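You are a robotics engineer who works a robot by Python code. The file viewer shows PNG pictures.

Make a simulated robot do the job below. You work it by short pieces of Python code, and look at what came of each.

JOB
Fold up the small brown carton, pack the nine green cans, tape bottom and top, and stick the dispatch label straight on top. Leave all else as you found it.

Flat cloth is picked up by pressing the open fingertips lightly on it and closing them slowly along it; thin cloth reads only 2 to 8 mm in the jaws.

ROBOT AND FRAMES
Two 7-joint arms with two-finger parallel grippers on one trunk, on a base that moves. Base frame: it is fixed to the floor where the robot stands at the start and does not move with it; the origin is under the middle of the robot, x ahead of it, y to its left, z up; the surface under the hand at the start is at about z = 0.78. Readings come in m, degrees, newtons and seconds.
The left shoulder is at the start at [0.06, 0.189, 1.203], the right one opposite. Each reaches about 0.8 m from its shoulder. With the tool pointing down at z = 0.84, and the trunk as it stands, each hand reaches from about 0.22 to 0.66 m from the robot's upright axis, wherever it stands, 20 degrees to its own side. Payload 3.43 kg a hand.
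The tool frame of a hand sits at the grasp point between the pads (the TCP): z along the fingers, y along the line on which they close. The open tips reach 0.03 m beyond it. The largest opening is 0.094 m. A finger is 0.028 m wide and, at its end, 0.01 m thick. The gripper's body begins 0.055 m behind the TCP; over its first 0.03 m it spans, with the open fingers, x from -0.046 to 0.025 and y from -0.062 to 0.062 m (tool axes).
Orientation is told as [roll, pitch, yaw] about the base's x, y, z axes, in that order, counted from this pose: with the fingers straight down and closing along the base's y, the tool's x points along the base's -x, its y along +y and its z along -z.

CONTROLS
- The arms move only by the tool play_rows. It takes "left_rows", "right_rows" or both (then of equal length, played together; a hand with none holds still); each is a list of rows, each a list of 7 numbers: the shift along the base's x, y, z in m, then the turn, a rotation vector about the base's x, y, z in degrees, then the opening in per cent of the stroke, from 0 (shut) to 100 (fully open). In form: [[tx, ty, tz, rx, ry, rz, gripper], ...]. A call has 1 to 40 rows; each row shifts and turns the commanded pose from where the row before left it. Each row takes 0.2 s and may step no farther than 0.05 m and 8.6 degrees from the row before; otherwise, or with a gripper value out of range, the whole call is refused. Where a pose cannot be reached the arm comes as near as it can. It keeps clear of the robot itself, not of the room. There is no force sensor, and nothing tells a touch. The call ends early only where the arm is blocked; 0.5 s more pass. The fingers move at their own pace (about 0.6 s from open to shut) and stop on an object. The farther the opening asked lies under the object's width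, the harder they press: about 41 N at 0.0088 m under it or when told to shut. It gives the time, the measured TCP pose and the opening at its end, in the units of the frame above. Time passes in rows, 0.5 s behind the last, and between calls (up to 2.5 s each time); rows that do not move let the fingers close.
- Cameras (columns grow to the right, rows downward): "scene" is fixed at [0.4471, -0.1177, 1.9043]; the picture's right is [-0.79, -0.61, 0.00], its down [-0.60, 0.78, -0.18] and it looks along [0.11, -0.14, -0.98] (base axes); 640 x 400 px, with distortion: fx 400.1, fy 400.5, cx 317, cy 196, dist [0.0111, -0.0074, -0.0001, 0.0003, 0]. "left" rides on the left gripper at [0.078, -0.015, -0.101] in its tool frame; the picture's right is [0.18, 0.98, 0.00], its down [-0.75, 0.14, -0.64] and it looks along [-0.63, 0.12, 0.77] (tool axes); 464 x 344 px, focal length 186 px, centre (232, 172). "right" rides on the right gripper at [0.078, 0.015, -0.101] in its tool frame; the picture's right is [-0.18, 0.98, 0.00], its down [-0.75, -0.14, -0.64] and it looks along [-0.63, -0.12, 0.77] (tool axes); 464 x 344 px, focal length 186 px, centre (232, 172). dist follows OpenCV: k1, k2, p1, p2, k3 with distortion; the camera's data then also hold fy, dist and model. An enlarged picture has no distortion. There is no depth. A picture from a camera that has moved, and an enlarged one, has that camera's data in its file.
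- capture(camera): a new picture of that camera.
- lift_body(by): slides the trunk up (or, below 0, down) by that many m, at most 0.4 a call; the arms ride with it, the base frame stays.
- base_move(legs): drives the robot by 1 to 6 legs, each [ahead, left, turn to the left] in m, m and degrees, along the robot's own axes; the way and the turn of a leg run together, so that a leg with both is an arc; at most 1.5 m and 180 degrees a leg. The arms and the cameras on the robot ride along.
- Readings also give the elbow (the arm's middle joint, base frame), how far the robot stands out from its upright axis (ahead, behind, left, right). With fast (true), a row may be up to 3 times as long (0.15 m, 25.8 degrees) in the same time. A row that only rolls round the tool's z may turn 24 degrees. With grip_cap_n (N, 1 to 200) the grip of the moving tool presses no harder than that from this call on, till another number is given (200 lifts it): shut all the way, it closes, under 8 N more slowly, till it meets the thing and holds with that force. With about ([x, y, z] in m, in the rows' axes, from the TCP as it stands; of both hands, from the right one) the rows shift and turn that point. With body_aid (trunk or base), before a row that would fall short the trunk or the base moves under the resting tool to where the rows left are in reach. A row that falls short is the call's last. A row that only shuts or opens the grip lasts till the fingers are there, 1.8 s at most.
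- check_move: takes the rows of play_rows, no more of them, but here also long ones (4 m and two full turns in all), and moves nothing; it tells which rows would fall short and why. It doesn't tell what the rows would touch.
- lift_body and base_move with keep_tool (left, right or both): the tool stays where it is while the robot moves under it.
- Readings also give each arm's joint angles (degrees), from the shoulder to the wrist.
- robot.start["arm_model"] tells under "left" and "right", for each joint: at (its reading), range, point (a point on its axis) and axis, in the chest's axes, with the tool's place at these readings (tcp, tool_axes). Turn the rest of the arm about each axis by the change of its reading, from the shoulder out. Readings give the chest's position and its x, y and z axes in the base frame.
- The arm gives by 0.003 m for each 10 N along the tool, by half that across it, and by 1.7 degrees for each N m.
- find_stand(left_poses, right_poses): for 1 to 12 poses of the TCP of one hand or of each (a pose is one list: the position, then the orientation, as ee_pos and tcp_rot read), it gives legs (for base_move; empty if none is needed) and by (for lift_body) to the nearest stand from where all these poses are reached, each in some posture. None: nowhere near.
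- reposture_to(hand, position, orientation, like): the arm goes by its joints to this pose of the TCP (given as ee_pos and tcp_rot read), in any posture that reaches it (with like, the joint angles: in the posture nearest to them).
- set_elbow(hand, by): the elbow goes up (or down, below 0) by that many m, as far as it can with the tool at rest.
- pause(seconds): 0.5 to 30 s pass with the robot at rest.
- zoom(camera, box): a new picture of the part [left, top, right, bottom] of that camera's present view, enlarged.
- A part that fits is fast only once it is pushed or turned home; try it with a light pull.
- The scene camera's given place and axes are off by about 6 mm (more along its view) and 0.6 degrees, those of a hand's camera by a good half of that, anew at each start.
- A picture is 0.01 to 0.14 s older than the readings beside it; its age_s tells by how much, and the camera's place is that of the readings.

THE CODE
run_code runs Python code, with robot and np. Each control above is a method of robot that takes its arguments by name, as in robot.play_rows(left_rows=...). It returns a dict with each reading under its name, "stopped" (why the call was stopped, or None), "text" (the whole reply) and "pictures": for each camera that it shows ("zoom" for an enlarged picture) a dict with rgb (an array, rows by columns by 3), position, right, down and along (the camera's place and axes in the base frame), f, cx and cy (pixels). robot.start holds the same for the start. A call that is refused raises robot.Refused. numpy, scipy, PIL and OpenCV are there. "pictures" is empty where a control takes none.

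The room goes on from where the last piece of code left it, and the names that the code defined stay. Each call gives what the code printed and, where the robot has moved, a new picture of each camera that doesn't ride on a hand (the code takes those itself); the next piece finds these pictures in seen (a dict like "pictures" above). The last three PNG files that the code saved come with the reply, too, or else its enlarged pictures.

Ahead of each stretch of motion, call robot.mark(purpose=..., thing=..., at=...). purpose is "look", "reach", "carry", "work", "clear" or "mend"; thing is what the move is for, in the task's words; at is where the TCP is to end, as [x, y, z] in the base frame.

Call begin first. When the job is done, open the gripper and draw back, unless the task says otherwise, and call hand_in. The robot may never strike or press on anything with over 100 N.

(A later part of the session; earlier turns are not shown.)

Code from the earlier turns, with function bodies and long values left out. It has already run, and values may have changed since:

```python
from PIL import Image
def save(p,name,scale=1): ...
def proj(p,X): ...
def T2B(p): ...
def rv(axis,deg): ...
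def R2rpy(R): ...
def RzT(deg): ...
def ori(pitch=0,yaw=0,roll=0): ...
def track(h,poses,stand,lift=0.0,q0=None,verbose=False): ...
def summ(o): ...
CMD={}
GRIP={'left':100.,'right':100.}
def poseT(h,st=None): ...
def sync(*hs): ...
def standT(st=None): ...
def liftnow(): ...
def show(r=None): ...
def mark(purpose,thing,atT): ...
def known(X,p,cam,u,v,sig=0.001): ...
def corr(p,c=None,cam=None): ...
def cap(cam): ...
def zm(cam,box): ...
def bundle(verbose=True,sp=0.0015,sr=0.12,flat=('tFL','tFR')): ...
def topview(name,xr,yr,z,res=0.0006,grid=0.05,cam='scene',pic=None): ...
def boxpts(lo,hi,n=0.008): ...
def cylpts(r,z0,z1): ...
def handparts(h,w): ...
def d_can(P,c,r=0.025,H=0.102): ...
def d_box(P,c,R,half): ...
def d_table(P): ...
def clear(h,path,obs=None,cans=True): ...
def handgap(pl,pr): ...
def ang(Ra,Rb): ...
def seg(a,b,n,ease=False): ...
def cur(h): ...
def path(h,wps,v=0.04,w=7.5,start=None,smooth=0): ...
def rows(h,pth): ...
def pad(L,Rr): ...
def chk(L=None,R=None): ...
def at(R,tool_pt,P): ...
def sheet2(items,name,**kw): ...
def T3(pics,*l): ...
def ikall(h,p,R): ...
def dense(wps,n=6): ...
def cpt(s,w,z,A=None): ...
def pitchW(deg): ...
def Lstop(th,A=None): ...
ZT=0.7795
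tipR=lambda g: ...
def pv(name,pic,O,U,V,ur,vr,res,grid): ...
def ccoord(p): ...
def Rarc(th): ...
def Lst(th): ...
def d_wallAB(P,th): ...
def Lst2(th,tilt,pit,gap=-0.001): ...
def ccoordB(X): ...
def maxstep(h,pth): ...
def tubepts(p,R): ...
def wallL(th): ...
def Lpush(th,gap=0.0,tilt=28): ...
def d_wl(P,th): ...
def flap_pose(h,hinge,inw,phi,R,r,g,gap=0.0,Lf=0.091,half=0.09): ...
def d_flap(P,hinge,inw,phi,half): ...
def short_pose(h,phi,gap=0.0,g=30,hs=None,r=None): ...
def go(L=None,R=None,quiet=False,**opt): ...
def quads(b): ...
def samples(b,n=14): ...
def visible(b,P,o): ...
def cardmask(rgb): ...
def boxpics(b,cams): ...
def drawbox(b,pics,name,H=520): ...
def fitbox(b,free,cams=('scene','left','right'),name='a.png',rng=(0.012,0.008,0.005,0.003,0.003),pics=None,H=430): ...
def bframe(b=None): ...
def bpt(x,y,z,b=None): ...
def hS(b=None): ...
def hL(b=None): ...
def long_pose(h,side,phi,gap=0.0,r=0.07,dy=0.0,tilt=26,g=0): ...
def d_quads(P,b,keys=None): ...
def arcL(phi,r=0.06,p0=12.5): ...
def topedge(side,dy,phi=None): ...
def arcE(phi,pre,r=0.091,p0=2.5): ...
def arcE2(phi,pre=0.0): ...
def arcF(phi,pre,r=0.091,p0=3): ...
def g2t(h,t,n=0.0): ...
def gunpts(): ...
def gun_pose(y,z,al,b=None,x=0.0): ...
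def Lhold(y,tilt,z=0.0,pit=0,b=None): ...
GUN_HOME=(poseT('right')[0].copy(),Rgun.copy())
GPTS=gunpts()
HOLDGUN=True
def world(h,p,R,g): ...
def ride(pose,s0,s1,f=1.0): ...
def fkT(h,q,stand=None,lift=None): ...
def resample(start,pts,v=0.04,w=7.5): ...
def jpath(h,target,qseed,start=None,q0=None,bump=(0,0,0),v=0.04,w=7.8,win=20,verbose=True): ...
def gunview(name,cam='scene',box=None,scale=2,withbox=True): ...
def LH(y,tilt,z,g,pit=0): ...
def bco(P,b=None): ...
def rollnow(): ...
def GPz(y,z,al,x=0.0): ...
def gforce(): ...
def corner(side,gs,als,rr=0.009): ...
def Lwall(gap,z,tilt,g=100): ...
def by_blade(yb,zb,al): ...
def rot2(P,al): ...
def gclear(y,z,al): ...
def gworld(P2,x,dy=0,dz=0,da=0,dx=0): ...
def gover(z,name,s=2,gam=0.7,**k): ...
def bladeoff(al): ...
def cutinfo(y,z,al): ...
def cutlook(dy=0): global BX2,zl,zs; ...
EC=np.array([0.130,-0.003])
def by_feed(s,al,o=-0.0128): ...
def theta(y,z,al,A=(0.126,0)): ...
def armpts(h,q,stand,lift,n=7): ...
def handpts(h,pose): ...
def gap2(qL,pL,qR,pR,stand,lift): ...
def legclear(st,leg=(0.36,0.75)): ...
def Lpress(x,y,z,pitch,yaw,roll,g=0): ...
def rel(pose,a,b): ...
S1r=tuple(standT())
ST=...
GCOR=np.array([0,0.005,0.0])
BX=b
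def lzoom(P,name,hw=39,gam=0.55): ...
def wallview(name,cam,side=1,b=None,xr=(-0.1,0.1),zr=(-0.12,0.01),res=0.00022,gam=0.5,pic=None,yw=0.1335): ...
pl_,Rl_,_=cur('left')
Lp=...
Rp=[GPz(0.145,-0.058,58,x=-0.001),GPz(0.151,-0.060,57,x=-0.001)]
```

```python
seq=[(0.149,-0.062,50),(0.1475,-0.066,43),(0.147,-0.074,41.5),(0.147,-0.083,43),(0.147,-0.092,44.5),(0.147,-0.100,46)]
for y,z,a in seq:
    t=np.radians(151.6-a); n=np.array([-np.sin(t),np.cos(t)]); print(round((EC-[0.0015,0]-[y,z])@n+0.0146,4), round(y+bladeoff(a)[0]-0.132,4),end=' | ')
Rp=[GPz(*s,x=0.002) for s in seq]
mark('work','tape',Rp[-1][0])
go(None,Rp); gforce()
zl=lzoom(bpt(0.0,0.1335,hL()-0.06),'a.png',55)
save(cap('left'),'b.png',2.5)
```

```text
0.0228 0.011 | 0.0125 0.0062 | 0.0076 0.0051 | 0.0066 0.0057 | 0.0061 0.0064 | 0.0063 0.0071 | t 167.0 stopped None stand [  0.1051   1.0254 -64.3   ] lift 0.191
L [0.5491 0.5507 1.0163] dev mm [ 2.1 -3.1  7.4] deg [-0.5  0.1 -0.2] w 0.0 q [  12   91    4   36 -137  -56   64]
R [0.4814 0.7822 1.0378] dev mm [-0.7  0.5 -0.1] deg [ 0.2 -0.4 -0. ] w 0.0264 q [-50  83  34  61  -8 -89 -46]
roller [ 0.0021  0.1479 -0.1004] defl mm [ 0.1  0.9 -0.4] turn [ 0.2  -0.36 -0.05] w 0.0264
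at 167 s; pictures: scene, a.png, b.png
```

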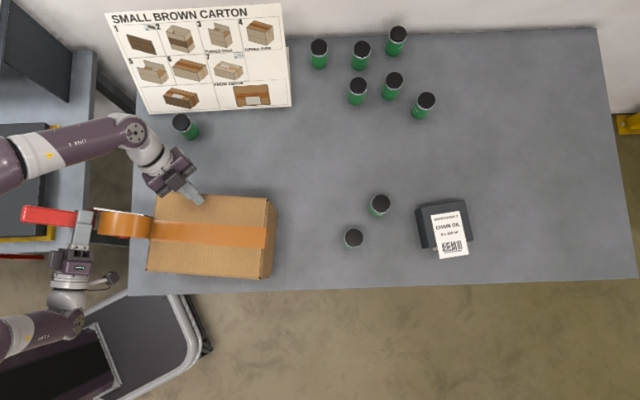

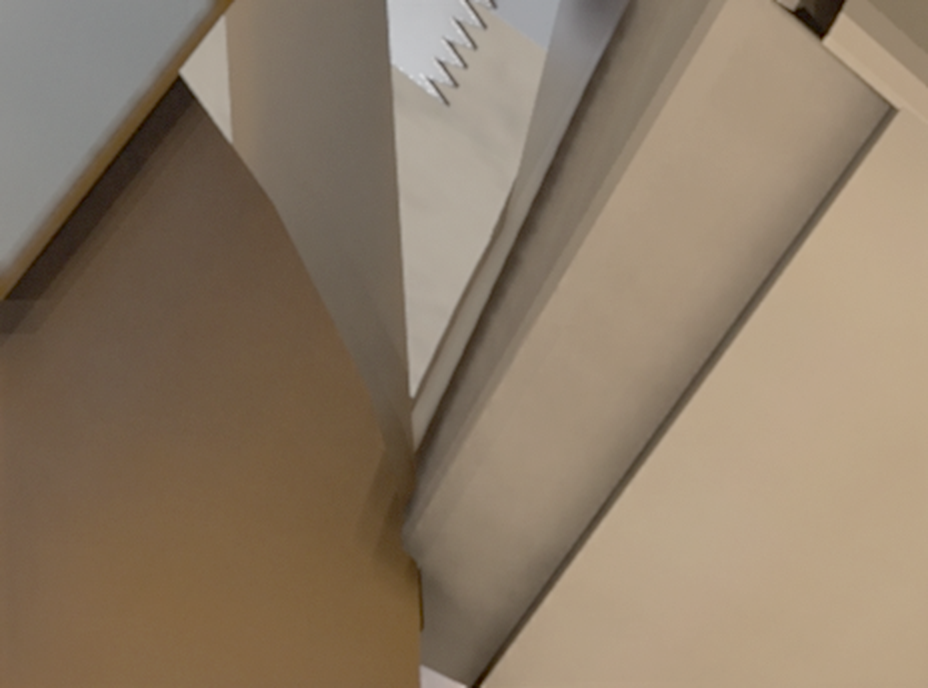

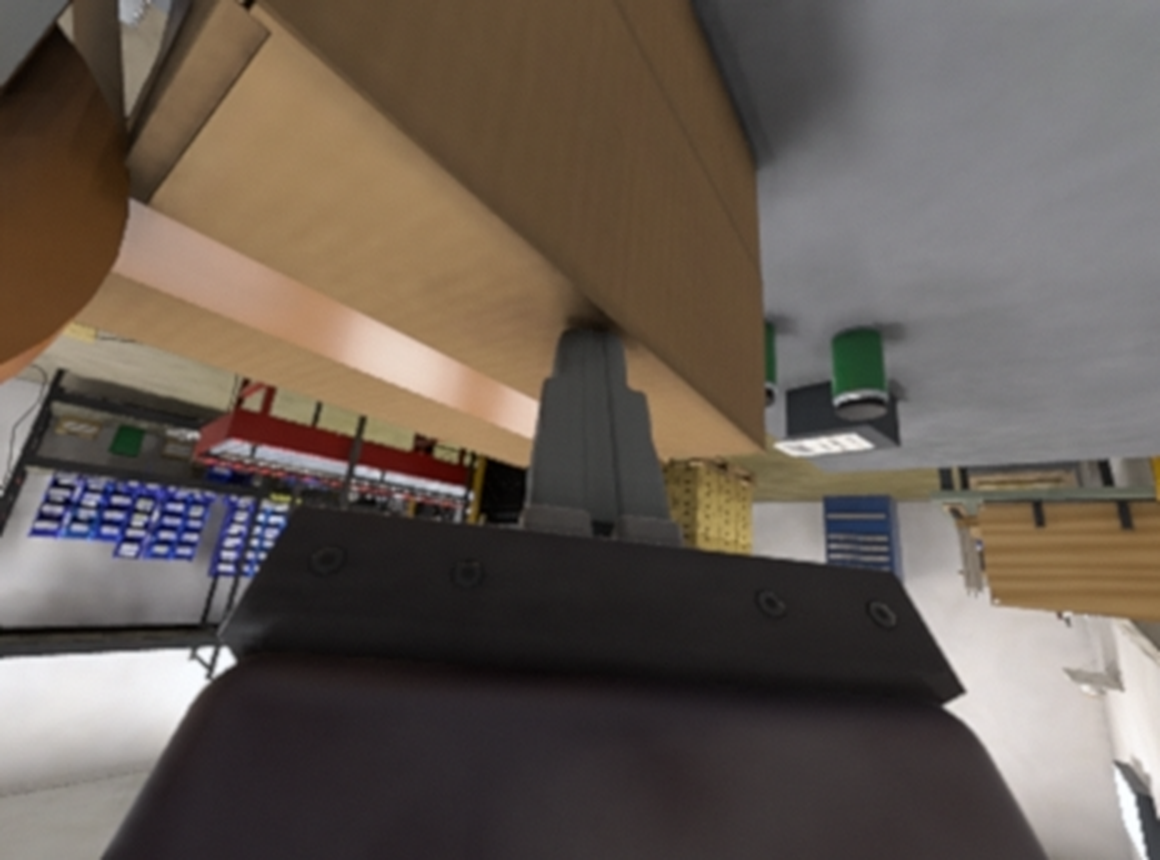

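```python
def alim(y,z,E=np.array([0.1285,-0.003]),wall=0.132):
    for a in np.arange(60,20,-0.25):
        t=np.radians(151.6-a); n=np.array([-np.sin(t),np.cos(t)]); u=np.array([np.cos(t),np.sin(t)]); d=E-[y,z]
        C=rot2(np.array([[-0.059,0.107]]),a)[0]+[y,z]
        cl=[(d@n+0.0146) if d@u<0.103 else 1,y+bladeoff(a)[0]-wall,(C[0]-wall-0.054) if C[1]<-0.006 else np.linalg.norm(C-E)-0.0525]
        if min(cl)<0: return a+0.25
seq=[(0.1445,z,alim(0.1445,z)+0.5) for z in (-0.09,-0.078,-0.086,-0.094,-0.102,-0.110,-0.118)]
print(seq)
Rp=[GPz(*s,x=0.002) for s in seq]
mark('work','tape',Rp[-1][0])
go(None,Rp); gforce()
pl=cap('left'); z=zm('left',[0,0,116,86]); save(z,'a.png',2)
f=cap('scene'); uv=proj(f,T2B(bpt(0,0.1335,hL())))[0]
save(zm('scene',[uv[0]-53,uv[1]-33,uv[0]+53,uv[1]+33]),'b.png',2)
```

```text
[(0.1445, -0.09, np.float64(42.25)), (0.1445, -0.078, np.float64(39.25)), (0.1445, -0.086, np.float64(41.25)), (0.1445, -0.094, np.float64(43.25)), (0.1445, -0.102, np.float64(45.25)), (0.1445, -0.11, np.float64(46.5)), (0.1445, -0.118, np.float64(46.75))]
t 168.9 stopped None stand [  0.1051   1.0254 -64.3   ] lift 0.191
L [0.5488 0.5514 1.0158] dev mm [ 1.7 -2.4  6.9] deg [-0.6 -0.  -0.2] w 0.0 q [  12   91    4   36 -137  -56   64]
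R [0.4822 0.7825 1.0209] dev mm [0.1 1.3 2.5] deg [ 0.1 -0.2  0.7] w 0.0264 q [-50  88  33  56  -8 -88 -46]
roller [ 0.0036  0.1463 -0.1158] defl mm [1.6 1.8 2.2] turn [ 0.15 -0.14  0.66] w 0.0264
at 169 s; pictures: scene, a.png, b.png
```

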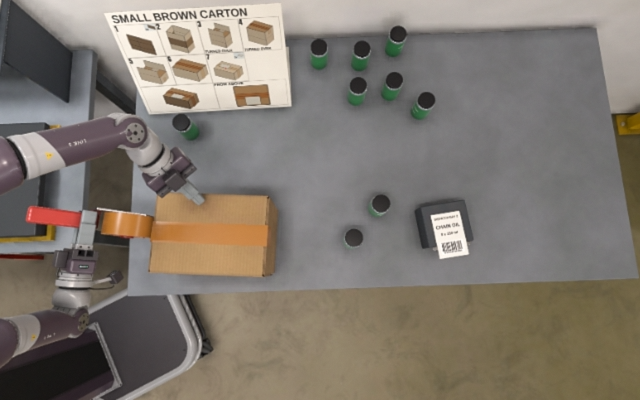

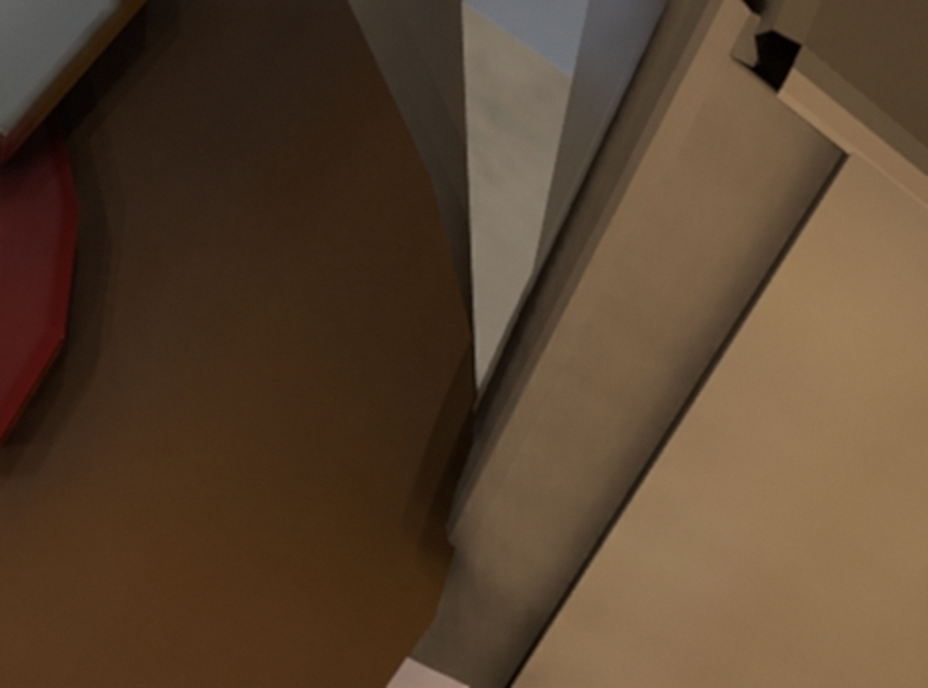

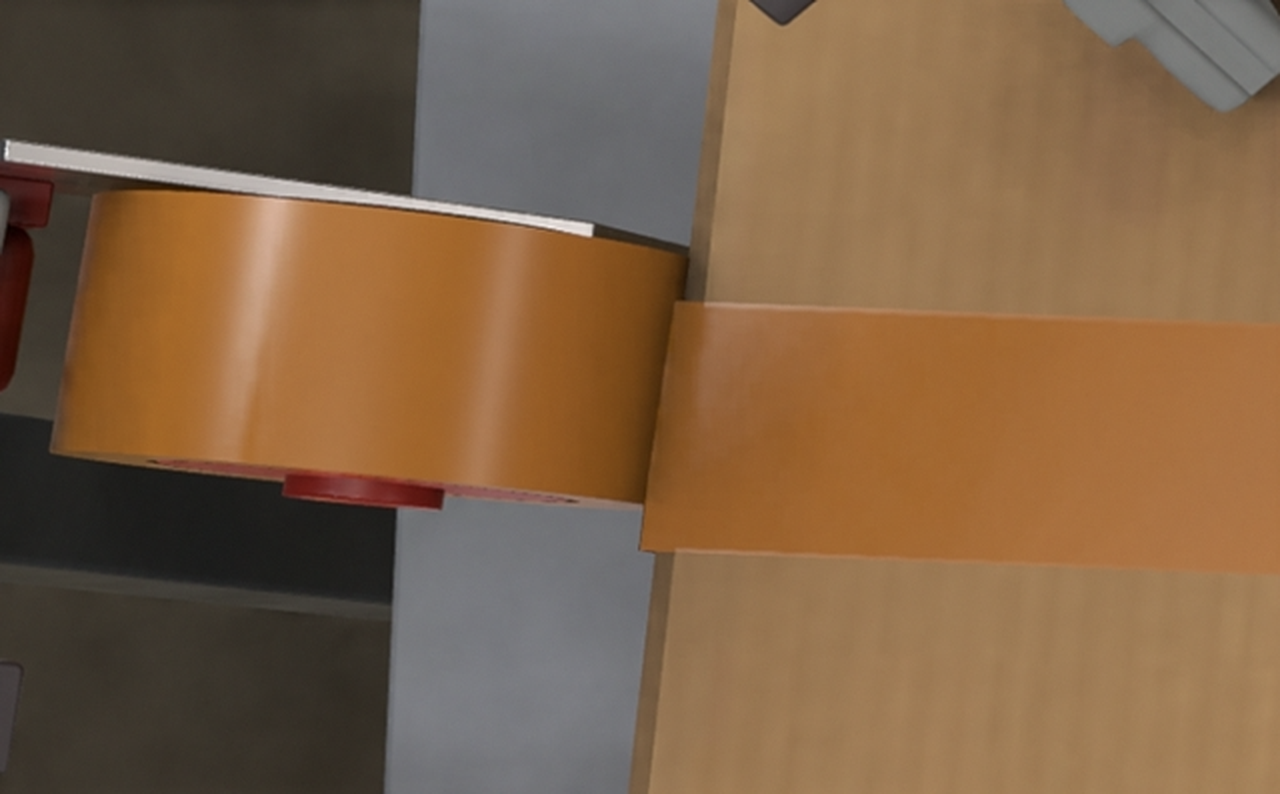

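```python
b=dict(BX); b.update(x=0.461,y=0.523,yaw=-4)
BX=fitbox(b,['x','y','yaw'],['scene'],'fit.png',rng=(0.006,0.004,0.003,0.003))
pic=topview('a.png',(0.33,0.58),(0.37,0.70),hL()+0.002,res=0.0003,grid=0.05)
print(rollnow()+GCOR)
```

```text
{'x': 0.4587, 'y': 0.5212, 'yaw': -3.4} n [206] med mm 0.6
[ 0.0108  0.1515 -0.1158]
at 169 s; pictures: fit.png, a.png
```

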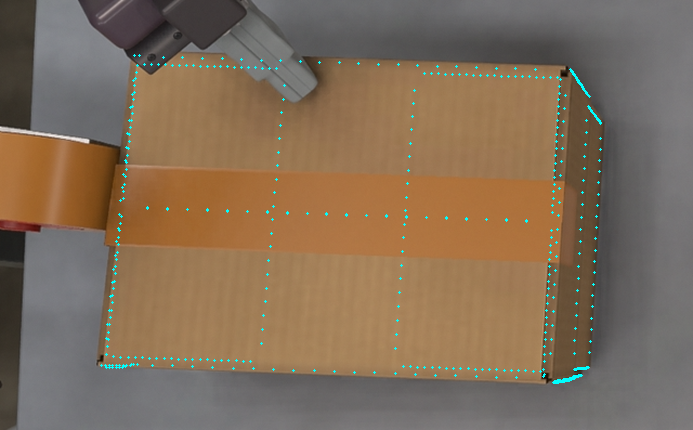

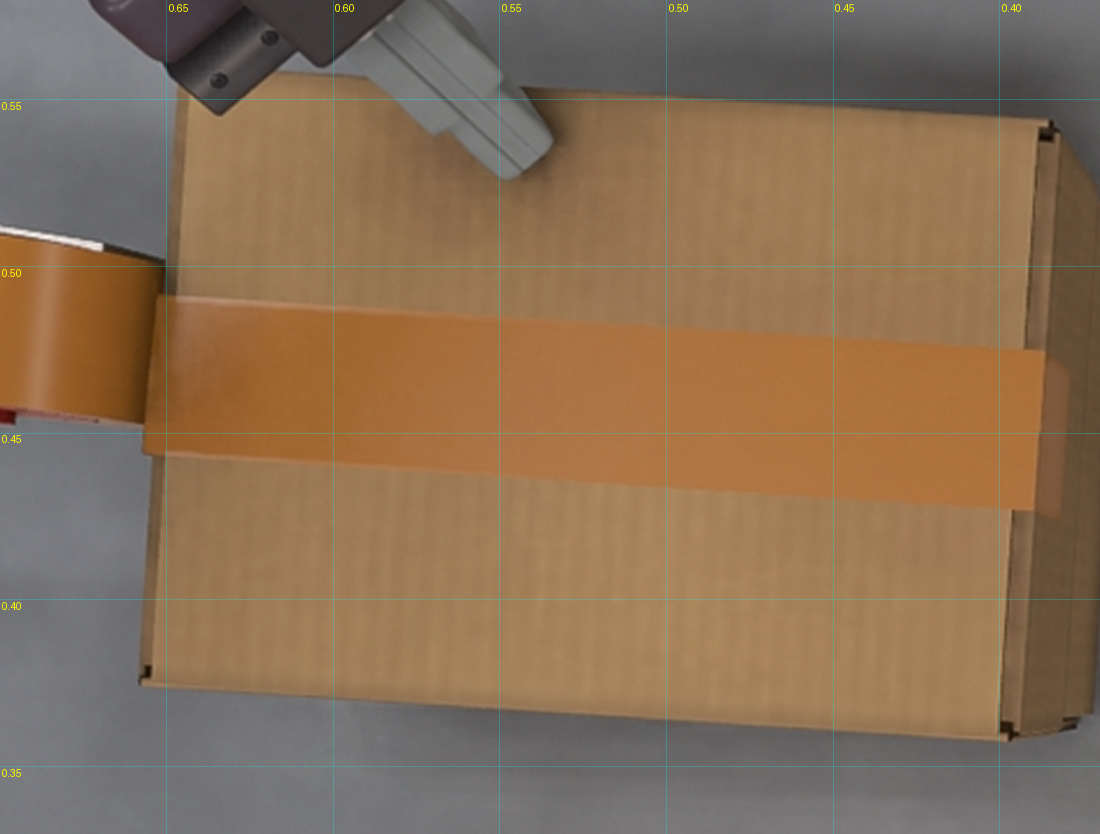

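```python
mark('work','tape',GPz(0.1468,-0.170,49.3,x=0.008)[0])
ims=[]
for seq in ([(0.149,-0.124,49),(0.1468,-0.135,49.3)],[(0.1468,-0.152,49.3)],[(0.1468,-0.170,49.3)]):
    go(None,[GPz(*s,x=0.008) for s in seq],quiet=True); gforce()
    ims.append(np.clip((zm('left',[10,0,88,58])['rgb']/255.)**0.6*255,0,255).astype(np.uint8))
Image.fromarray(np.hstack(ims)).save('a.png'); show()
```

```text
roller [ 0.0096  0.1473 -0.132 ] defl mm [1.6 0.5 3. ] turn [ 0.   -0.38 -0.12] w 0.0264
roller [ 0.0088  0.1473 -0.1498] defl mm [0.8 0.5 2.2] turn [ 0.1  -0.38 -0.12] w 0.0264
roller [ 0.0084  0.1479 -0.154 ] defl mm [ 0.4  1.1 16. ] turn [ 0.1  -0.23 -0.09] w 0.0264
t 170.7 stopped None stand [  0.1051   1.0254 -64.3   ] lift 0.190
L [0.5488 0.5514 1.0158] dev mm [ 1.7 -2.4  6.9] deg [-0.5 -0.  -0.1] w 0.0 q [  12   91    4   36 -137  -56   64]
R [0.4744 0.7859 0.9773] dev mm [ 0.1  0.8 16.2] deg [ 0.1 -0.2 -0.1] w 0.0264 q [-48  99  29  47 -12 -86 -48]
at 171 s; pictures: scene, a.png
```

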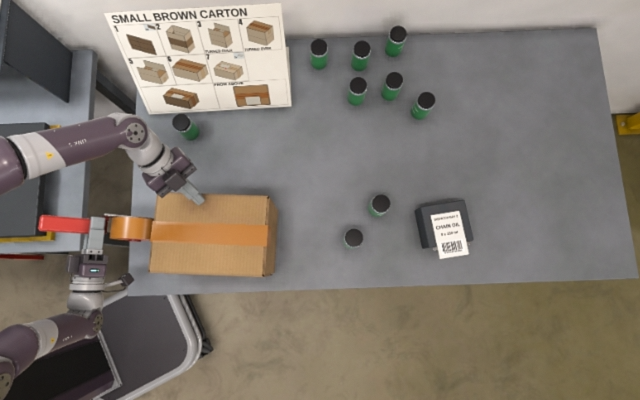

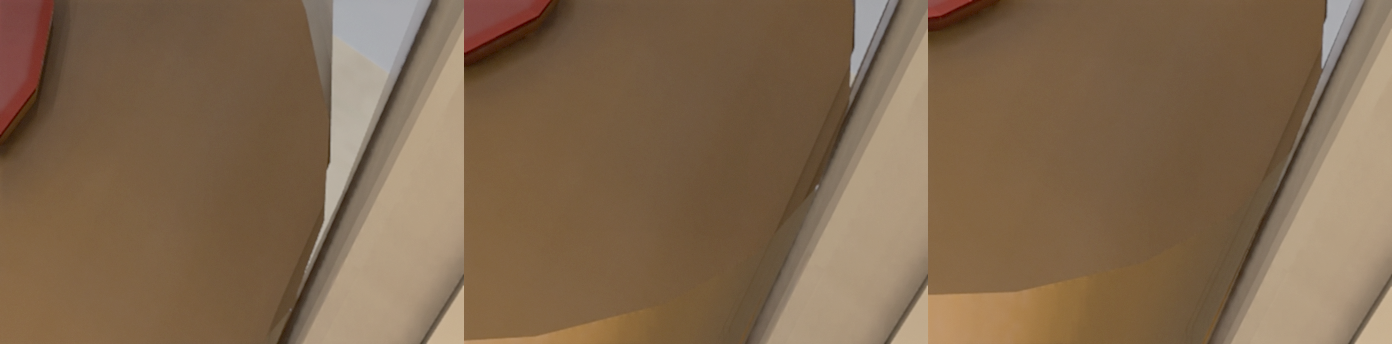

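```python
print(ST['text'][:900])
print([k for k in ST.keys()])
print(robot.check_move(right_rows=[[0,0,0,0,0,0,0]])['text'])
```

```text
time: 170.7
left_ee_pos: [0.7744, -0.0741, 1.0158]
left_tcp_rot: [0.5, -34.3, 169.0]
left_gripper_width: 0.0
left_joint angles: [12.5, 91.2, 4.2, 36.2, -137.0, -55.6, 64.2]
left_elbow: [0.9382, 0.1286, 1.3387]
right_ee_pos: [0.9084, 0.1322, 0.9773]
right_tcp_rot: [-90.3, -40.8, 36.1]
right_gripper_width: 0.0264
right_joint angles: [-48.4, 98.9, 28.8, 47.3, -12.4, -85.6, -48.3]
right_elbow: [0.7647, 0.3518, 1.2429]
right hand out of reach, approached as far as the arm can: row 1 (row 1: the arm would meet the robot's body; short by 0.014 m and 0.0 degrees)
right joints allow a turn about the tool's z of: [170.0, -100.0]
trunk travel left (down, up): [-0.965, 0.025]
robot x, y, heading: [0.8591, 0.5696, -114.9]
stands out: [0.661, 0.251, 0.368, 0.28]
chest position: [0.8578, 0.5648, 1.393]
chest axes: [[-0.4216, -0.9068, -0.0017], [0.9068, -0.4216, -0.0009], [0.0001, -0.0019, 1.0]]
['stopped', 'text', 'time', 'left_ee_pos', 'left_tcp_rot', 'left_gripper_width', 'left_joint angles', 'left_elbow', 'right_ee_pos', 'right_tcp_rot', 'right_gripper_width', 'right_joint angles', 'right_elbow', 'right hand out of reach, approached as far as the arm can', "right joints allow a turn about the tool's z of", 'trunk travel left (down, up)', 'robot x, y, heading', 'stands out', 'chest position', 'chest axes', 'pictures']
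every row is in reach
at 171 s; pictures: scene
```

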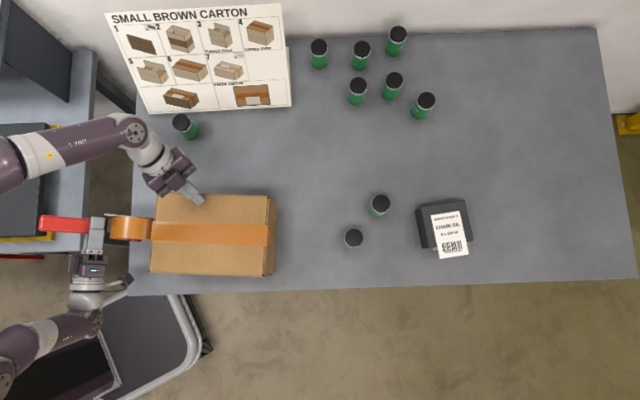

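```python
sync('right'); CMD['right']=(CMD['right'][0]-[0,0,0.002],CMD['right'][1])
Rp=path('right',[GPz(0.165,-0.13,49,x=0.008),GPz(0.185,-0.095,46,x=0.008),GPz(0.195,-0.06,42,x=0.008)],v=0.045)
mark('clear','tape gun',Rp[-1][0])
go(None,Rp); gforce()
save(cap('left'),'a.png',2.5)
f=cap('scene'); uv=proj(f,T2B(bpt(0,0.1335,hL())))[0]
save(zm('scene',[uv[0]-63,uv[1]-33,uv[0]+43,uv[1]+33]),'b.png',2)
```

```text
t 171.8 stopped None stand [  0.1051   1.0254 -64.3   ] lift 0.190
L [0.5488 0.5514 1.0157] dev mm [ 1.7 -2.4  6.8] deg [-0.4  0.  -0.2] w 0.0 q [  12   91    4   36 -137  -56   64]
R [0.4799 0.8115 1.088 ] dev mm [ 3.8 -2.1  2.5] deg [0.1 0.1 0.3] w 0.0264 q [-53  72  36  74  -8 -92 -42]
roller [ 0.012   0.1934 -0.0577] defl mm [ 4.  -1.6  2.3] turn [0.1  0.13 0.25] w 0.0264
at 172 s; pictures: scene, a.png, b.png
```

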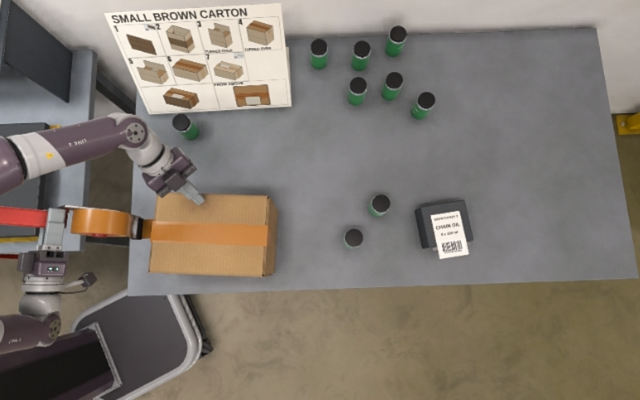

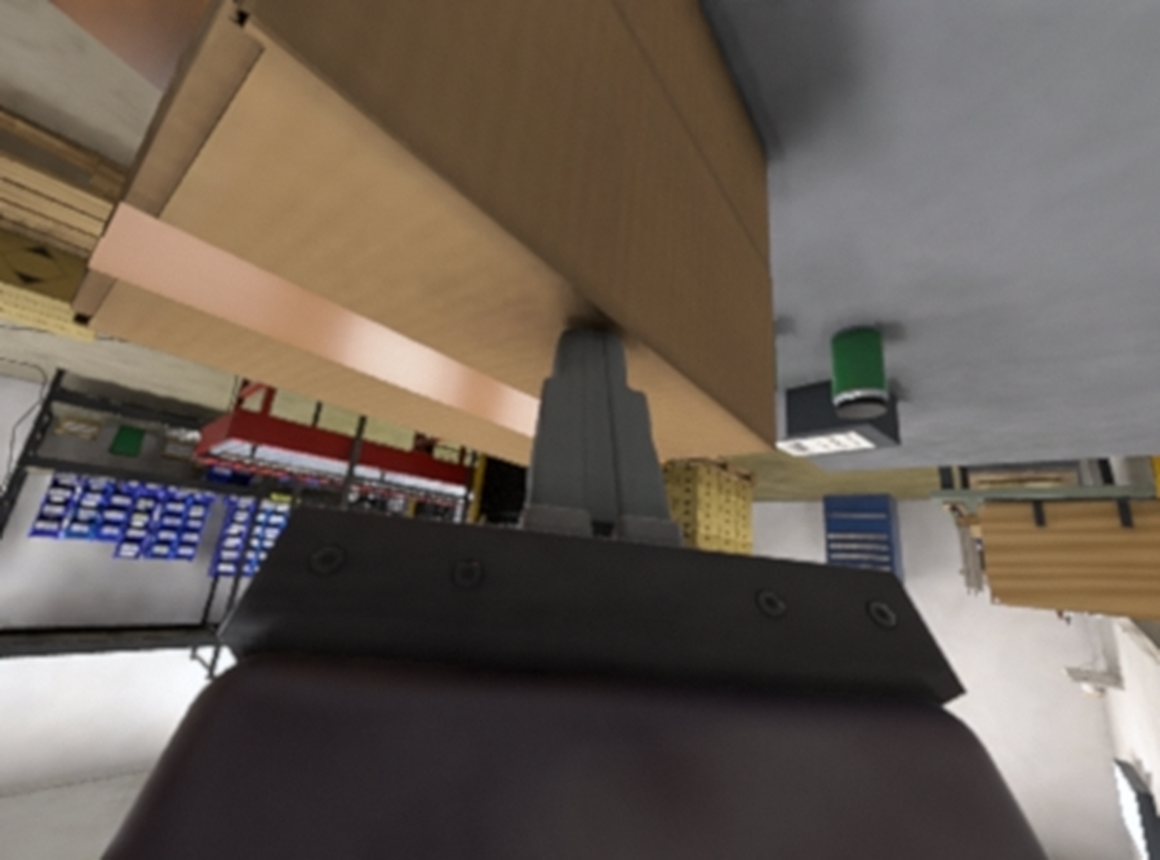

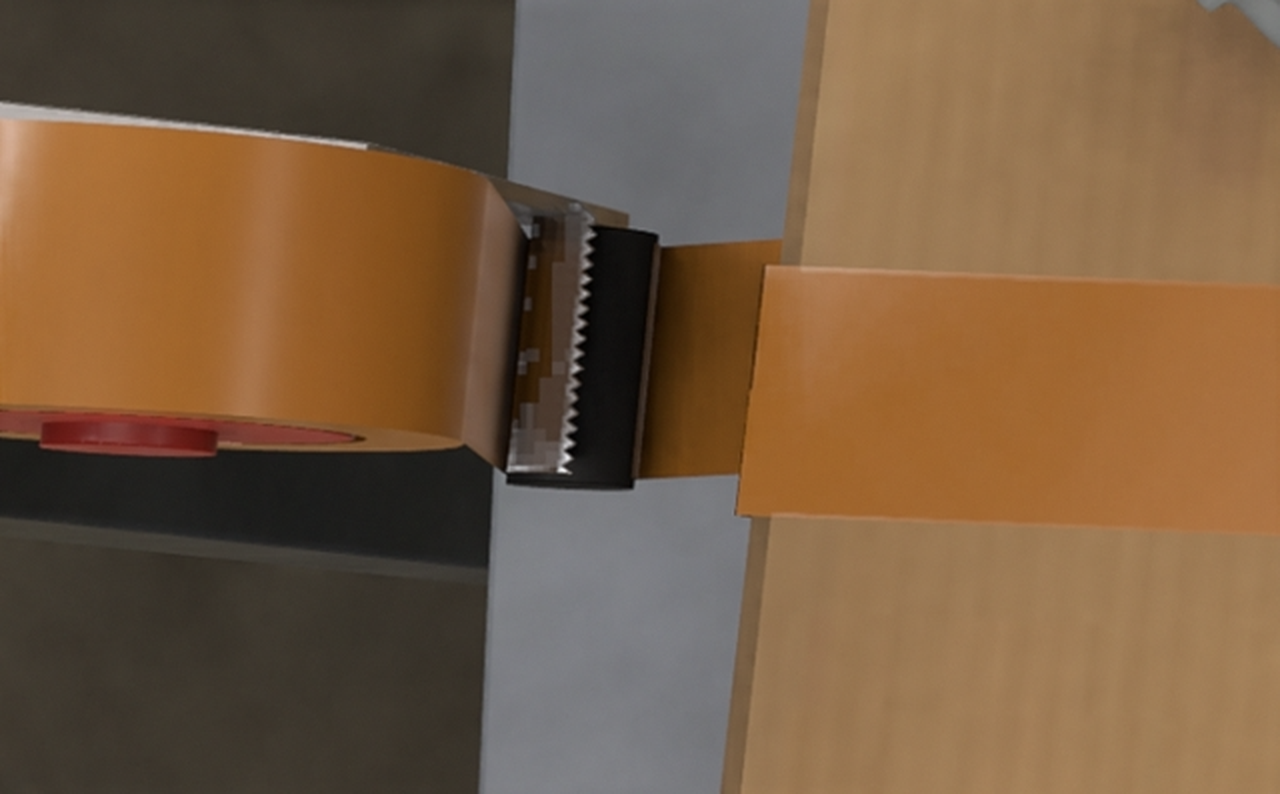

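```python
Rp=path('right',[GPz(0.225,-0.062,28,x=0.008),GPz(0.258,-0.066,12,x=0.008)],v=0.04)
chk(None,Rp)
mark('work','tape',Rp[-1][0])
go(None,Rp); gforce()
save(cap('left'),'a.png',2)
f=cap('scene'); uv=proj(f,T2B(bpt(0,0.1335,hL())))[0]
save(zm('scene',[uv[0]-83,uv[1]-33,uv[0]+23,uv[1]+33]),'b.png',2)
```

```text
check(5/1): every row is in reach
t 173.2 stopped None stand [  0.1051   1.0254 -64.3   ] lift 0.190
L [0.5487 0.5514 1.0157] dev mm [ 1.6 -2.3  6.8] deg [-0.4  0.  -0.2] w 0.0 q [  12   91    4   36 -137  -56   64]
R [0.4763 0.7803 1.1101] dev mm [ 2.1 -2.5  0.6] deg [-0.2  0.1  0.4] w 0.0264 q [-47  68  36  78 -14 -91 -12]
roller [ 0.0099  0.255  -0.0654] defl mm [ 1.9 -3.   0.6] turn [-0.2   0.13  0.39] w 0.0264
at 173 s; pictures: scene, a.png, b.png
```

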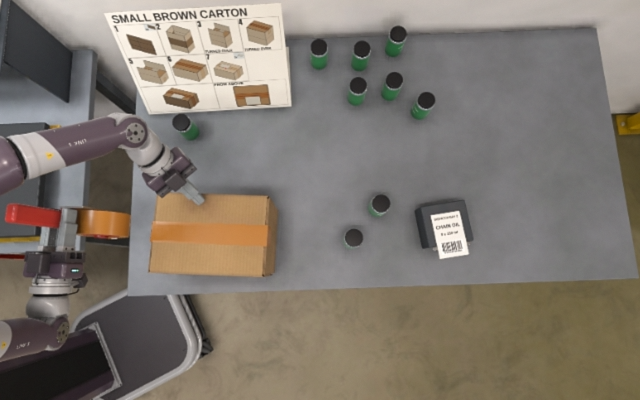

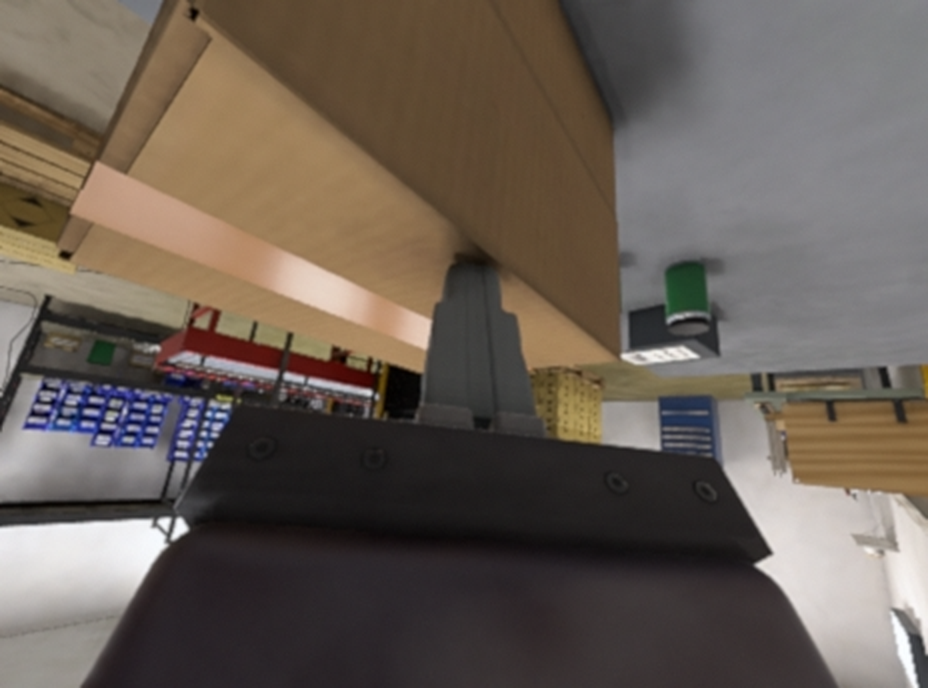

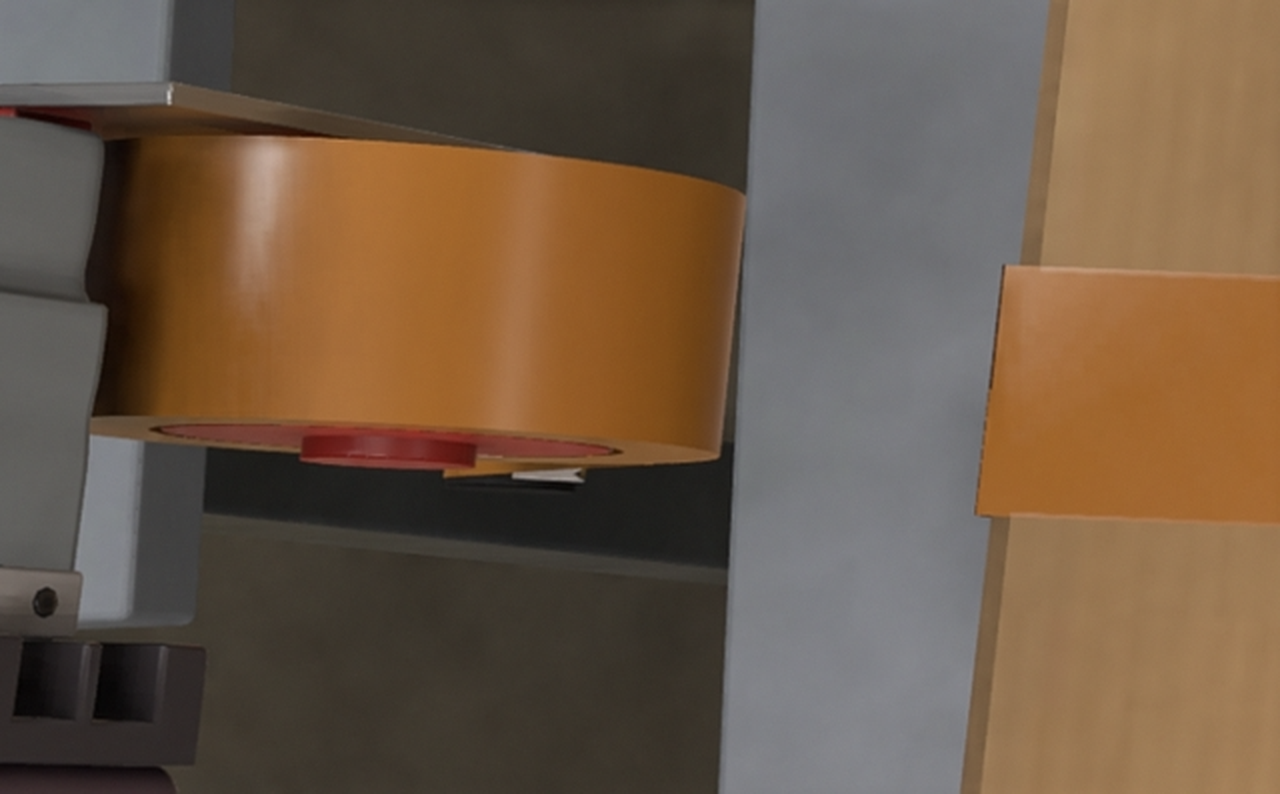

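```python
pl_,Rl_,_=cur('left'); c,ex,ey,nx=bframe()
Lp=path('left',[(pl_+[0,0,0.025],None,0,1),(pl_+0.11*ey+0.05*ex+[0,0,0.07],ori(40,-138),60)],v=0.04)
Rp=path('right',[GPz(0.25,0.0,5,x=-0.02),GPz(0.22,0.07,0,x=-0.05)],v=0.04)
Lp,Rp=pad(Lp,Rp); chk(Lp,Rp)
tl=track('left',[(p,R) for p,R,g in Lp],S1r,liftnow(),ST['left_joint angles']); tr=track('right',[(p,R) for p,R,g in Rp],S1r,liftnow(),ST['right_joint angles'])
gaps=[round(float(gap2(a[0],b,c_[0],d,S1r,liftnow())),3) for a,b,c_,d in zip(tl,Lp,tr,Rp)]; print(summ(tl),summ(tr),gaps)
assert min(gaps)>0.03
mark('clear','small brown carton',Lp[-1][0])
go(Lp,Rp)
BX=fitbox(BX,['x','y','yaw'],['scene'],None,rng=(0.006,0.004,0.003,0.003))
w=wallview('a.png','left',gam=0.6)
save(cap('left'),'b.png',2)
```

```text
check(5/1): every row is in reach
err 0.000 margin 26 err 0.000 margin 25 [0.035, 0.049, 0.075, 0.104, 0.118]
t 174.7 stopped None stand [  0.1051   1.0255 -64.3   ] lift 0.190
L [0.6047 0.6613 1.0782] dev mm [ 1.1  0.7 -0.7] deg [-0.2 -0.2 -0.1] w 0.056 q [  27   68   17   58 -131  -57   44]
R [0.4127 0.7058 1.2443] dev mm [ 1.  -2.8  1.1] deg [-0.2  0.1 -0.1] w 0.0264 q [-30  39  39 102 -31 -90   0]
{'x': 0.4582, 'y': 0.5224, 'yaw': -3.1} n [208] med mm 0.8
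at 175 s; pictures: scene, a.png, b.png
```

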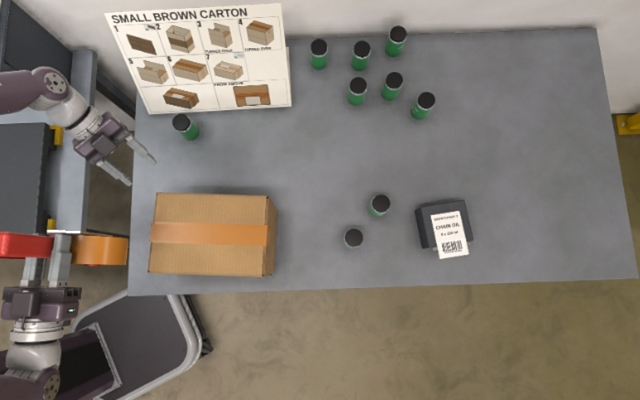

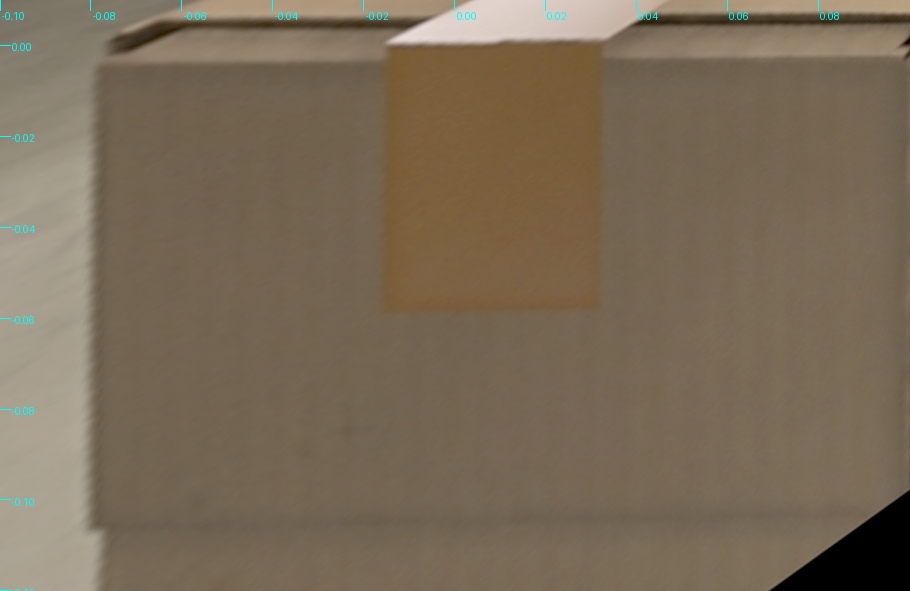

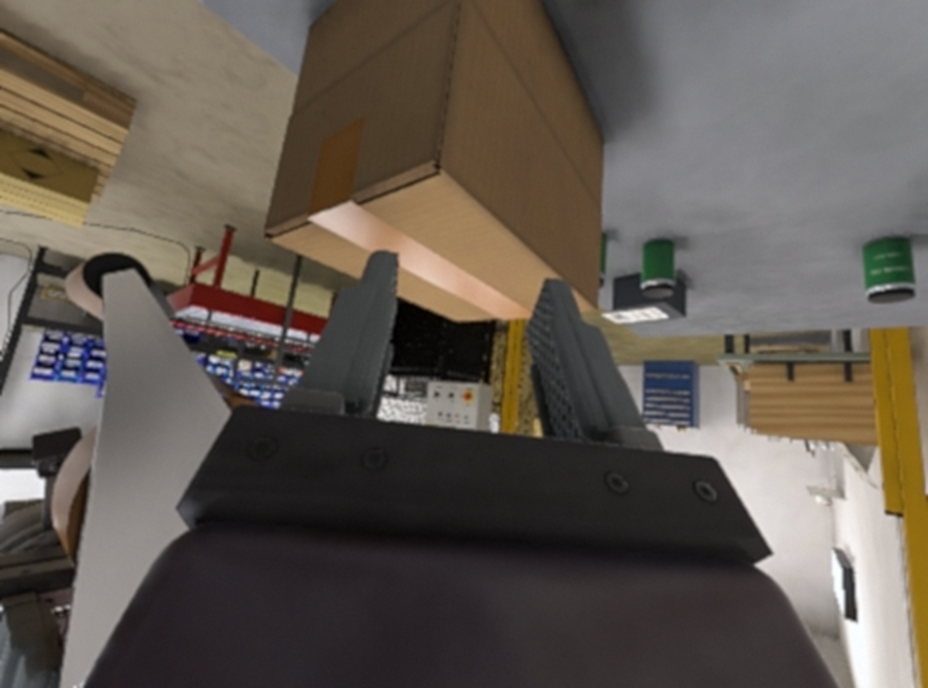

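```python
print(GUN_HOME[0] if isinstance(GUN_HOME,tuple) else GUN_HOME)
ZC=0.060
def flip_pose(h,c,yaw,phi,tau,gap,g=100):
    """c: centre of the clamp axis; phi: turn of the carton about its y; tau: hand's tilt in the carton's own frame"""
    s=1 if h=='left' else -1; ey=RzT(yaw)[:,1]
    R=rv(ey,phi)@ori(90-tau,yaw-90*s); tip=np.array(c)+s*ey*(0.1335+gap+0.012*abs(np.sin(np.radians(tau))))
    return (at(R,[0,0,0.03],tip),R,g)
def flip_keys(c0,y0,c1,y1,sg,t0=18,t1=28,gap=-0.005):
    K=[]; zu=ZT+0.195
    K+=[(c0,y0,0,t0),(np.r_[c0[:2],c0[2]+0.02],y0,0,t0*0.9),(np.r_[c0[:2],zu],y0,sg*6,t0*0.7)]
    for f_ in np.linspace(0,1,25)[1:]:
        ph=6+f_*174; e=3*f_**2-2*f_**3; z=zu-(0.075)*np.clip((ph-70)/110,0,1)
        K.append((np.r_[c0[:2]+(c1[:2]-c0[:2])*e,z],y0+(y1-y0)*e,sg*ph,t0*0.7*max(0,1-ph/70) if ph<70 else -t1*max(0,(ph-100)/80)*0.8))
    K+=[(np.r_[c1[:2],c1[2]+0.03],y1,sg*180,-t1*0.95),(np.r_[c1[:2],c1[2]+0.008],y1,sg*180,-t1)]
    return K,[flip_pose('left',c,y,p,t,gap) for c,y,p,t in K],[flip_pose('right',c,y,p,t,gap) for c,y,p,t in K]
c0=bpt(0,0,hL()+0.003-ZC); c1=np.array([0.535,0.45,ZT+ZC])
HG=HOLDGUN; HOLDGUN=False
for st,lf in [((0.13,0.47,8),0.19),((0.13,0.47,8),0.10),((0.14,0.46,14),0.15),((0.13,0.45,18),0.185)]:
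    print(st,lf,'leg',round(legclear(st),3),'home',track('right',[GUN_HOME[:2]],st,lf,[27,110,11,23,0,36,-107])[0])
    for sg in (-1,1):
        K,FL,FR=flip_keys(c0,BX['yaw'],c1,6,sg)
        a=track('left',[(p,R) for p,R,g in FL],st,lf,[10,25,55,70,-120,-70,40]); b=track('right',[(p,R) for p,R,g in FR],st,lf,[10,25,55,70,-120,-70,40])
        print('  sg',sg,'L',summ(a),a[0][0].round(),a[-1][0].round(),'R',summ(b),b[0][0].round(),b[-1][0].round())
print(clear('right',FR),clear('left',FL))
HOLDGUN=HG
```

```text
[0.6987 0.2161 0.8167]
(0.13, 0.47, 8) 0.19 leg -0.005 home (array([  16.9062,  133.5188,  -15.844 ,   11.5945,    0.0298,   50.6798, -106.5241]), np.float64(0.023396700807543778), np.float64(4.320198258724332))
  sg -1 L err 0.000 margin 12 [  26.  100.   24.   39. -130.  -83.   14.] [  12.  110.   29.   20. -114.  -69. -158.] R err 0.015 margin 0 [  37.   83.   58.   42. -115.  -71.   -2.] [  35.  129.   -1.   21. -132.  -82. -154.]
  sg 1 L err 0.045 margin 0 [  26.  100.   24.   39. -130.  -83.   14.] [ 12. 117. -15.  81. -98. -60. 172.] R err 0.075 margin 0 [  37.   83.   58.   42. -115.  -71.   -2.] [  36.  116.  -16.   83. -118.  -59.  172.]
(0.13, 0.47, 8) 0.1 leg -0.005 home (array([  16.9114,   94.9901,    7.1559,   42.6996,    0.0443,   35.2346, -106.548 ]), np.float64(5.4630564899718774e-06), np.float64(19.765405719303068))
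  sg -1 L err 0.000 margin 13 [  26.   70.   51.   42. -130.  -83.   14.] [  12.   76.   63.   21. -113.  -69. -159.] R err 0.000 margin 13 [  37.   59.   65.   62. -114.  -70.   -5.] [  35.   84.   47.   23. -131.  -77. -158.]
  sg 1 L err 0.024 margin 0 [  26.   70.   51.   42. -130.  -83.   14.] [ 12.  95.   2.  87. -99. -61. 172.] R err 0.054 margin 0 [  37.   59.   65.   62. -114.  -70.   -5.] [  36.  107.  -25.  100. -118.  -60.  172.]
(0.14, 0.46, 14) 0.15 leg 0.012 home (array([  23.4245,  101.6534,    8.0685,   39.2772,    0.0313,   31.0843, -107.0519]), np.float64(4.604728172952272e-06), np.float64(23.915745998024637))
  sg -1 L err 0.000 margin 13 [  20.   89.   33.   41. -130.  -83.   14.] [   7.   96.   42.   20. -114.  -69. -157.] R err 0.000 margin 9 [  46.   71.   64.   54. -117.  -68.   -8.] [  43.   97.   40.   22. -132.  -76. -162.]
  sg 1 L err 0.041 margin 0 [  20.   89.   33.   41. -130.  -83.   14.] [  7. 110. -14.  87. -99. -60. 172.] R err 0.040 margin 0 [  46.   71.   64.   54. -117.  -68.   -8.] [  44.  110.  -14.   86. -120.  -59.  172.]
(0.13, 0.45, 18) 0.185 leg 0.039 home (array([  27.1551,  117.7905,   -3.1741,   28.5175,    0.0179,   36.9482, -106.7697]), np.float64(1.6601148654053096e-05), np.float64(18.051796242952825))
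  sg -1 L err 0.019 margin 9 [  15.  109.   10.   36. -130.  -88.   20.] [   3.  122.    7.   22. -116.  -72. -151.] R err 0.000 margin 9 [  50.   80.   61.   46. -117.  -69.   -7.] [  47.  112.   24.   22. -132.  -76. -161.]
  sg 1 L err 0.076 margin 0 [  15.  109.   10.   36. -130.  -88.   20.] [  3. 108.  -3.  78. -99. -60. 172.] R err 0.058 margin 0 [  50.   80.   61.   46. -117.  -69.   -7.] [  47.  112.   -8.   80. -120.  -59.  172.]
{('cam', 'cana'): (-0.0029, 0), ('body', 'cana'): (0.023, 17), ('body', 'canb'): (0.026, 28)} {}
at 175 s; pictures: none, as the robot has not moved
```

```python
def leg_between(s,target):
    d=RzT(s[2]).T@np.array([target[0]-s[0],target[1]-s[1],0]); ph=np.radians(target[2]-s[2])
    if abs(ph)<1e-3: v=d[:2]
    else: v=np.linalg.solve(np.array([[np.sin(ph),-(1-np.cos(ph))],[1-np.cos(ph),np.sin(ph)]])/ph,d[:2])
    return [float(v[0]),float(v[1]),float(np.degrees(ph))]
def stands_on(ts,s=None,n=12):
    s=tuple(standT()) if s is None else s; out=[]
    for t in ts:
        for f_ in np.linspace(0,1,n+1)[1:]: out.append((*ride((np.array([s[0],s[1],0]),np.eye(3),0),s,t,f_)[0][:2],s[2]+f_*(t[2]-s[2])))
        s=t
    return out
def drive(*targets,keep=None):
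    global ST
    kw={'keep_tool':keep} if keep else {}; s=tuple(standT()); legs=[]
    for t in targets: legs.append(leg_between(s,t)); s=t
    ST=robot.base_move(legs=legs,**kw); sync(); show()
def drivecheck(*ts):
    s0=tuple(standT()); S=stands_on(ts); hl=(*poseT('left'),GRIP['left']); hr=(*poseT('right'),GRIP['right'])
    HL=[handpts('left',rel(hl,s0,s)) for s in S]; HR=[handpts('right',rel(hr,s0,s)) for s in S]
    print('legs',[round(float(min(legclear(s,l) for s in S)),3) for l in ((0.36,0.75),(0.49,0.98),(0.36,-0.56))],'box L %.3f R %.3f'%(min(d_quads(H,BX) for H in HL),min(d_quads(H,BX) for H in HR)),'maxX %.2f %.2f'%(max(H[:,0].max() for H in HL),max(H[:,0].max() for H in HR)),'low %.3f %.3f'%(HL[0][:,2].min(),HR[0][:,2].min()))
S2s=(0.13,0.43,12); LF2=0.08
for mid in [(0.0,0.8,-20),(0.02,0.85,-10),(-0.02,0.75,-25),(0.0,0.7,-10)]:
    print(mid,end=' '); drivecheck(mid,S2s)
print('direct',end=' '); drivecheck(S2s)
HOLDGUN=False
K,FL,FR=flip_keys(c0,BX['yaw'],c1,6,-1,t0=28,t1=30)
a=track('left',[(p,R) for p,R,g in FL],S2s,LF2,[10,25,55,70,-120,-70,40]); b=track('right',[(p,R) for p,R,g in FR],S2s,LF2,[10,25,55,70,-120,-70,40])
print('L',summ(a),a[0][0].round(),a[-1][0].round(),'R',summ(b),b[0][0].round(),b[-1][0].round(),clear('right',FR))
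print('home',track('right',[GUN_HOME[:2]],S2s,LF2,[27,110,11,23,0,36,-107])[0])
HOLDGUN=True
```

```text
(0.0, 0.8, -20) legs [0.021, 0.062, 0.744] box L 0.082 R 0.059 maxX 0.76 0.60 low 1.046 1.044
(0.02, 0.85, -10) legs [0.02, 0.052, 0.744] box L 0.090 R 0.059 maxX 0.77 0.60 low 1.046 1.044
(-0.02, 0.75, -25) legs [0.023, 0.067, 0.744] box L 0.076 R 0.059 maxX 0.75 0.60 low 1.046 1.044
(0.0, 0.7, -10) legs [0.022, 0.066, 0.744] box L 0.082 R 0.059 maxX 0.76 0.60 low 1.046 1.044
direct legs [0.015, 0.078, 0.744] box L 0.078 R 0.059 maxX 0.76 0.60 low 1.046 1.044
L err 0.000 margin 15 [  24.   60.   52.   47. -135.  -77.   17.] [  12.   72.   61.   23. -119.  -70. -156.] R err 0.000 margin 12 [  32.   45.   65.   82. -100.  -59.  -13.] [  35.   70.   64.   24. -127.  -72. -160.] {('cam', 'cana'): (0.0076, 6), ('body', 'cana'): (0.0294, 14), ('body', 'canb'): (0.0281, 17)}
home (array([  17.1162,   83.2383,   18.4098,   47.6789,    0.0494,   30.7539, -102.7594]), np.float64(3.3343868867069382e-06), np.float64(24.246135692679214))
at 175 s; pictures: none, as the robot has not moved
```

```python
S2s=(0.125,0.42,12); drivecheck((-0.01,0.74,-28),S2s)
mark('carry','tape gun',GUN_HOME[0])
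drive((-0.01,0.74,-28),S2s)
S2r=tuple(standT()); dl=liftnow()-LF2
hov=(GUN_HOME[0]+[0,0,0.075+dl],GUN_HOME[1],0)
Rp=jpath('right',hov,[17,70,30,60,0,25,-103],bump=(0,0,0.04))
LPRE=flip_pose('left',c0,BX['yaw'],0,28,0.035); LPRE=(LPRE[0]+[0,0,dl+0.01],LPRE[1],100)
Lp=path('left',[LPRE],v=0.03)
Lp,Rp=pad(Lp,Rp); print(len(Rp)); chk(Lp,Rp)
def chestgap(P,st,lf):
    Q=(P-[st[0],st[1],1.2026+lf])@RzT(st[2]); return d_box(Q,np.array([0.0,0,0.05]),np.eye(3),np.array([0.19,0.26,0.25]))
print('box',[round(d_quads(handpts('right',k),BX),3) for k in Rp]); print('chest',[round(chestgap(np.vstack([v@k[1].T+k[0] for v in GPTS.values()]),S2r,liftnow()),2) for k in Rp])
print('hands',handgap(Lp,Rp),clear('right',Rp),'Lbox',min(d_quads(handpts('left',k),BX) for k in Lp))
print(np.array([k[0] for k in Rp[::3]]).round(3))
```

```text
legs [0.027, 0.068, 0.735] box L 0.075 R 0.059 maxX 0.76 0.60 low 1.046 1.044
t 179.2 stopped None stand [ 0.1271  0.4206 11.6   ] lift 0.191
L [0.6006 0.8114 1.0778] dev mm [0. 0. 0.] deg [0. 0. 0.] w 0.056 q [  27   68   17   58 -132  -57   44]
R [0.511  0.6373 1.2439] dev mm [0. 0. 0.] deg [0. 0. 0.] w 0.0264 q [-30  39  39 102 -32 -90   0]
q1 [  15.   68.   23.   57.    0.   32. -102.] 0.0
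17
check(17/1): every row is in reach
box [np.float64(0.044), np.float64(0.033), np.float64(0.04), np.float64(0.059), np.float64(0.082), np.float64(0.105), np.float64(0.124), np.float64(0.142), np.float64(0.164), np.float64(0.167), np.float64(0.167), np.float64(0.167), np.float64(0.162), np.float64(0.161), np.float64(0.166), np.float64(0.154), np.float64(0.142)]
chest [np.float64(0.23), np.float64(0.26), np.float64(0.28), np.float64(0.3), np.float64(0.32), np.float64(0.34), np.float64(0.36), np.float64(0.37), np.float64(0.37), np.float64(0.37), np.float64(0.36), np.float64(0.36), np.float64(0.37), np.float64(0.37), np.float64(0.37), np.float64(0.37), np.float64(0.37)]
hands (0.0964, 0) {} Lbox 0.0723953867991576
[[0.538 0.63  1.232]
 [0.617 0.592 1.198]
 [0.685 0.527 1.162]
 [0.731 0.44  1.12 ]
 [0.742 0.343 1.067]
 [0.714 0.246 1.015]]
at 179 s; pictures: scene
```

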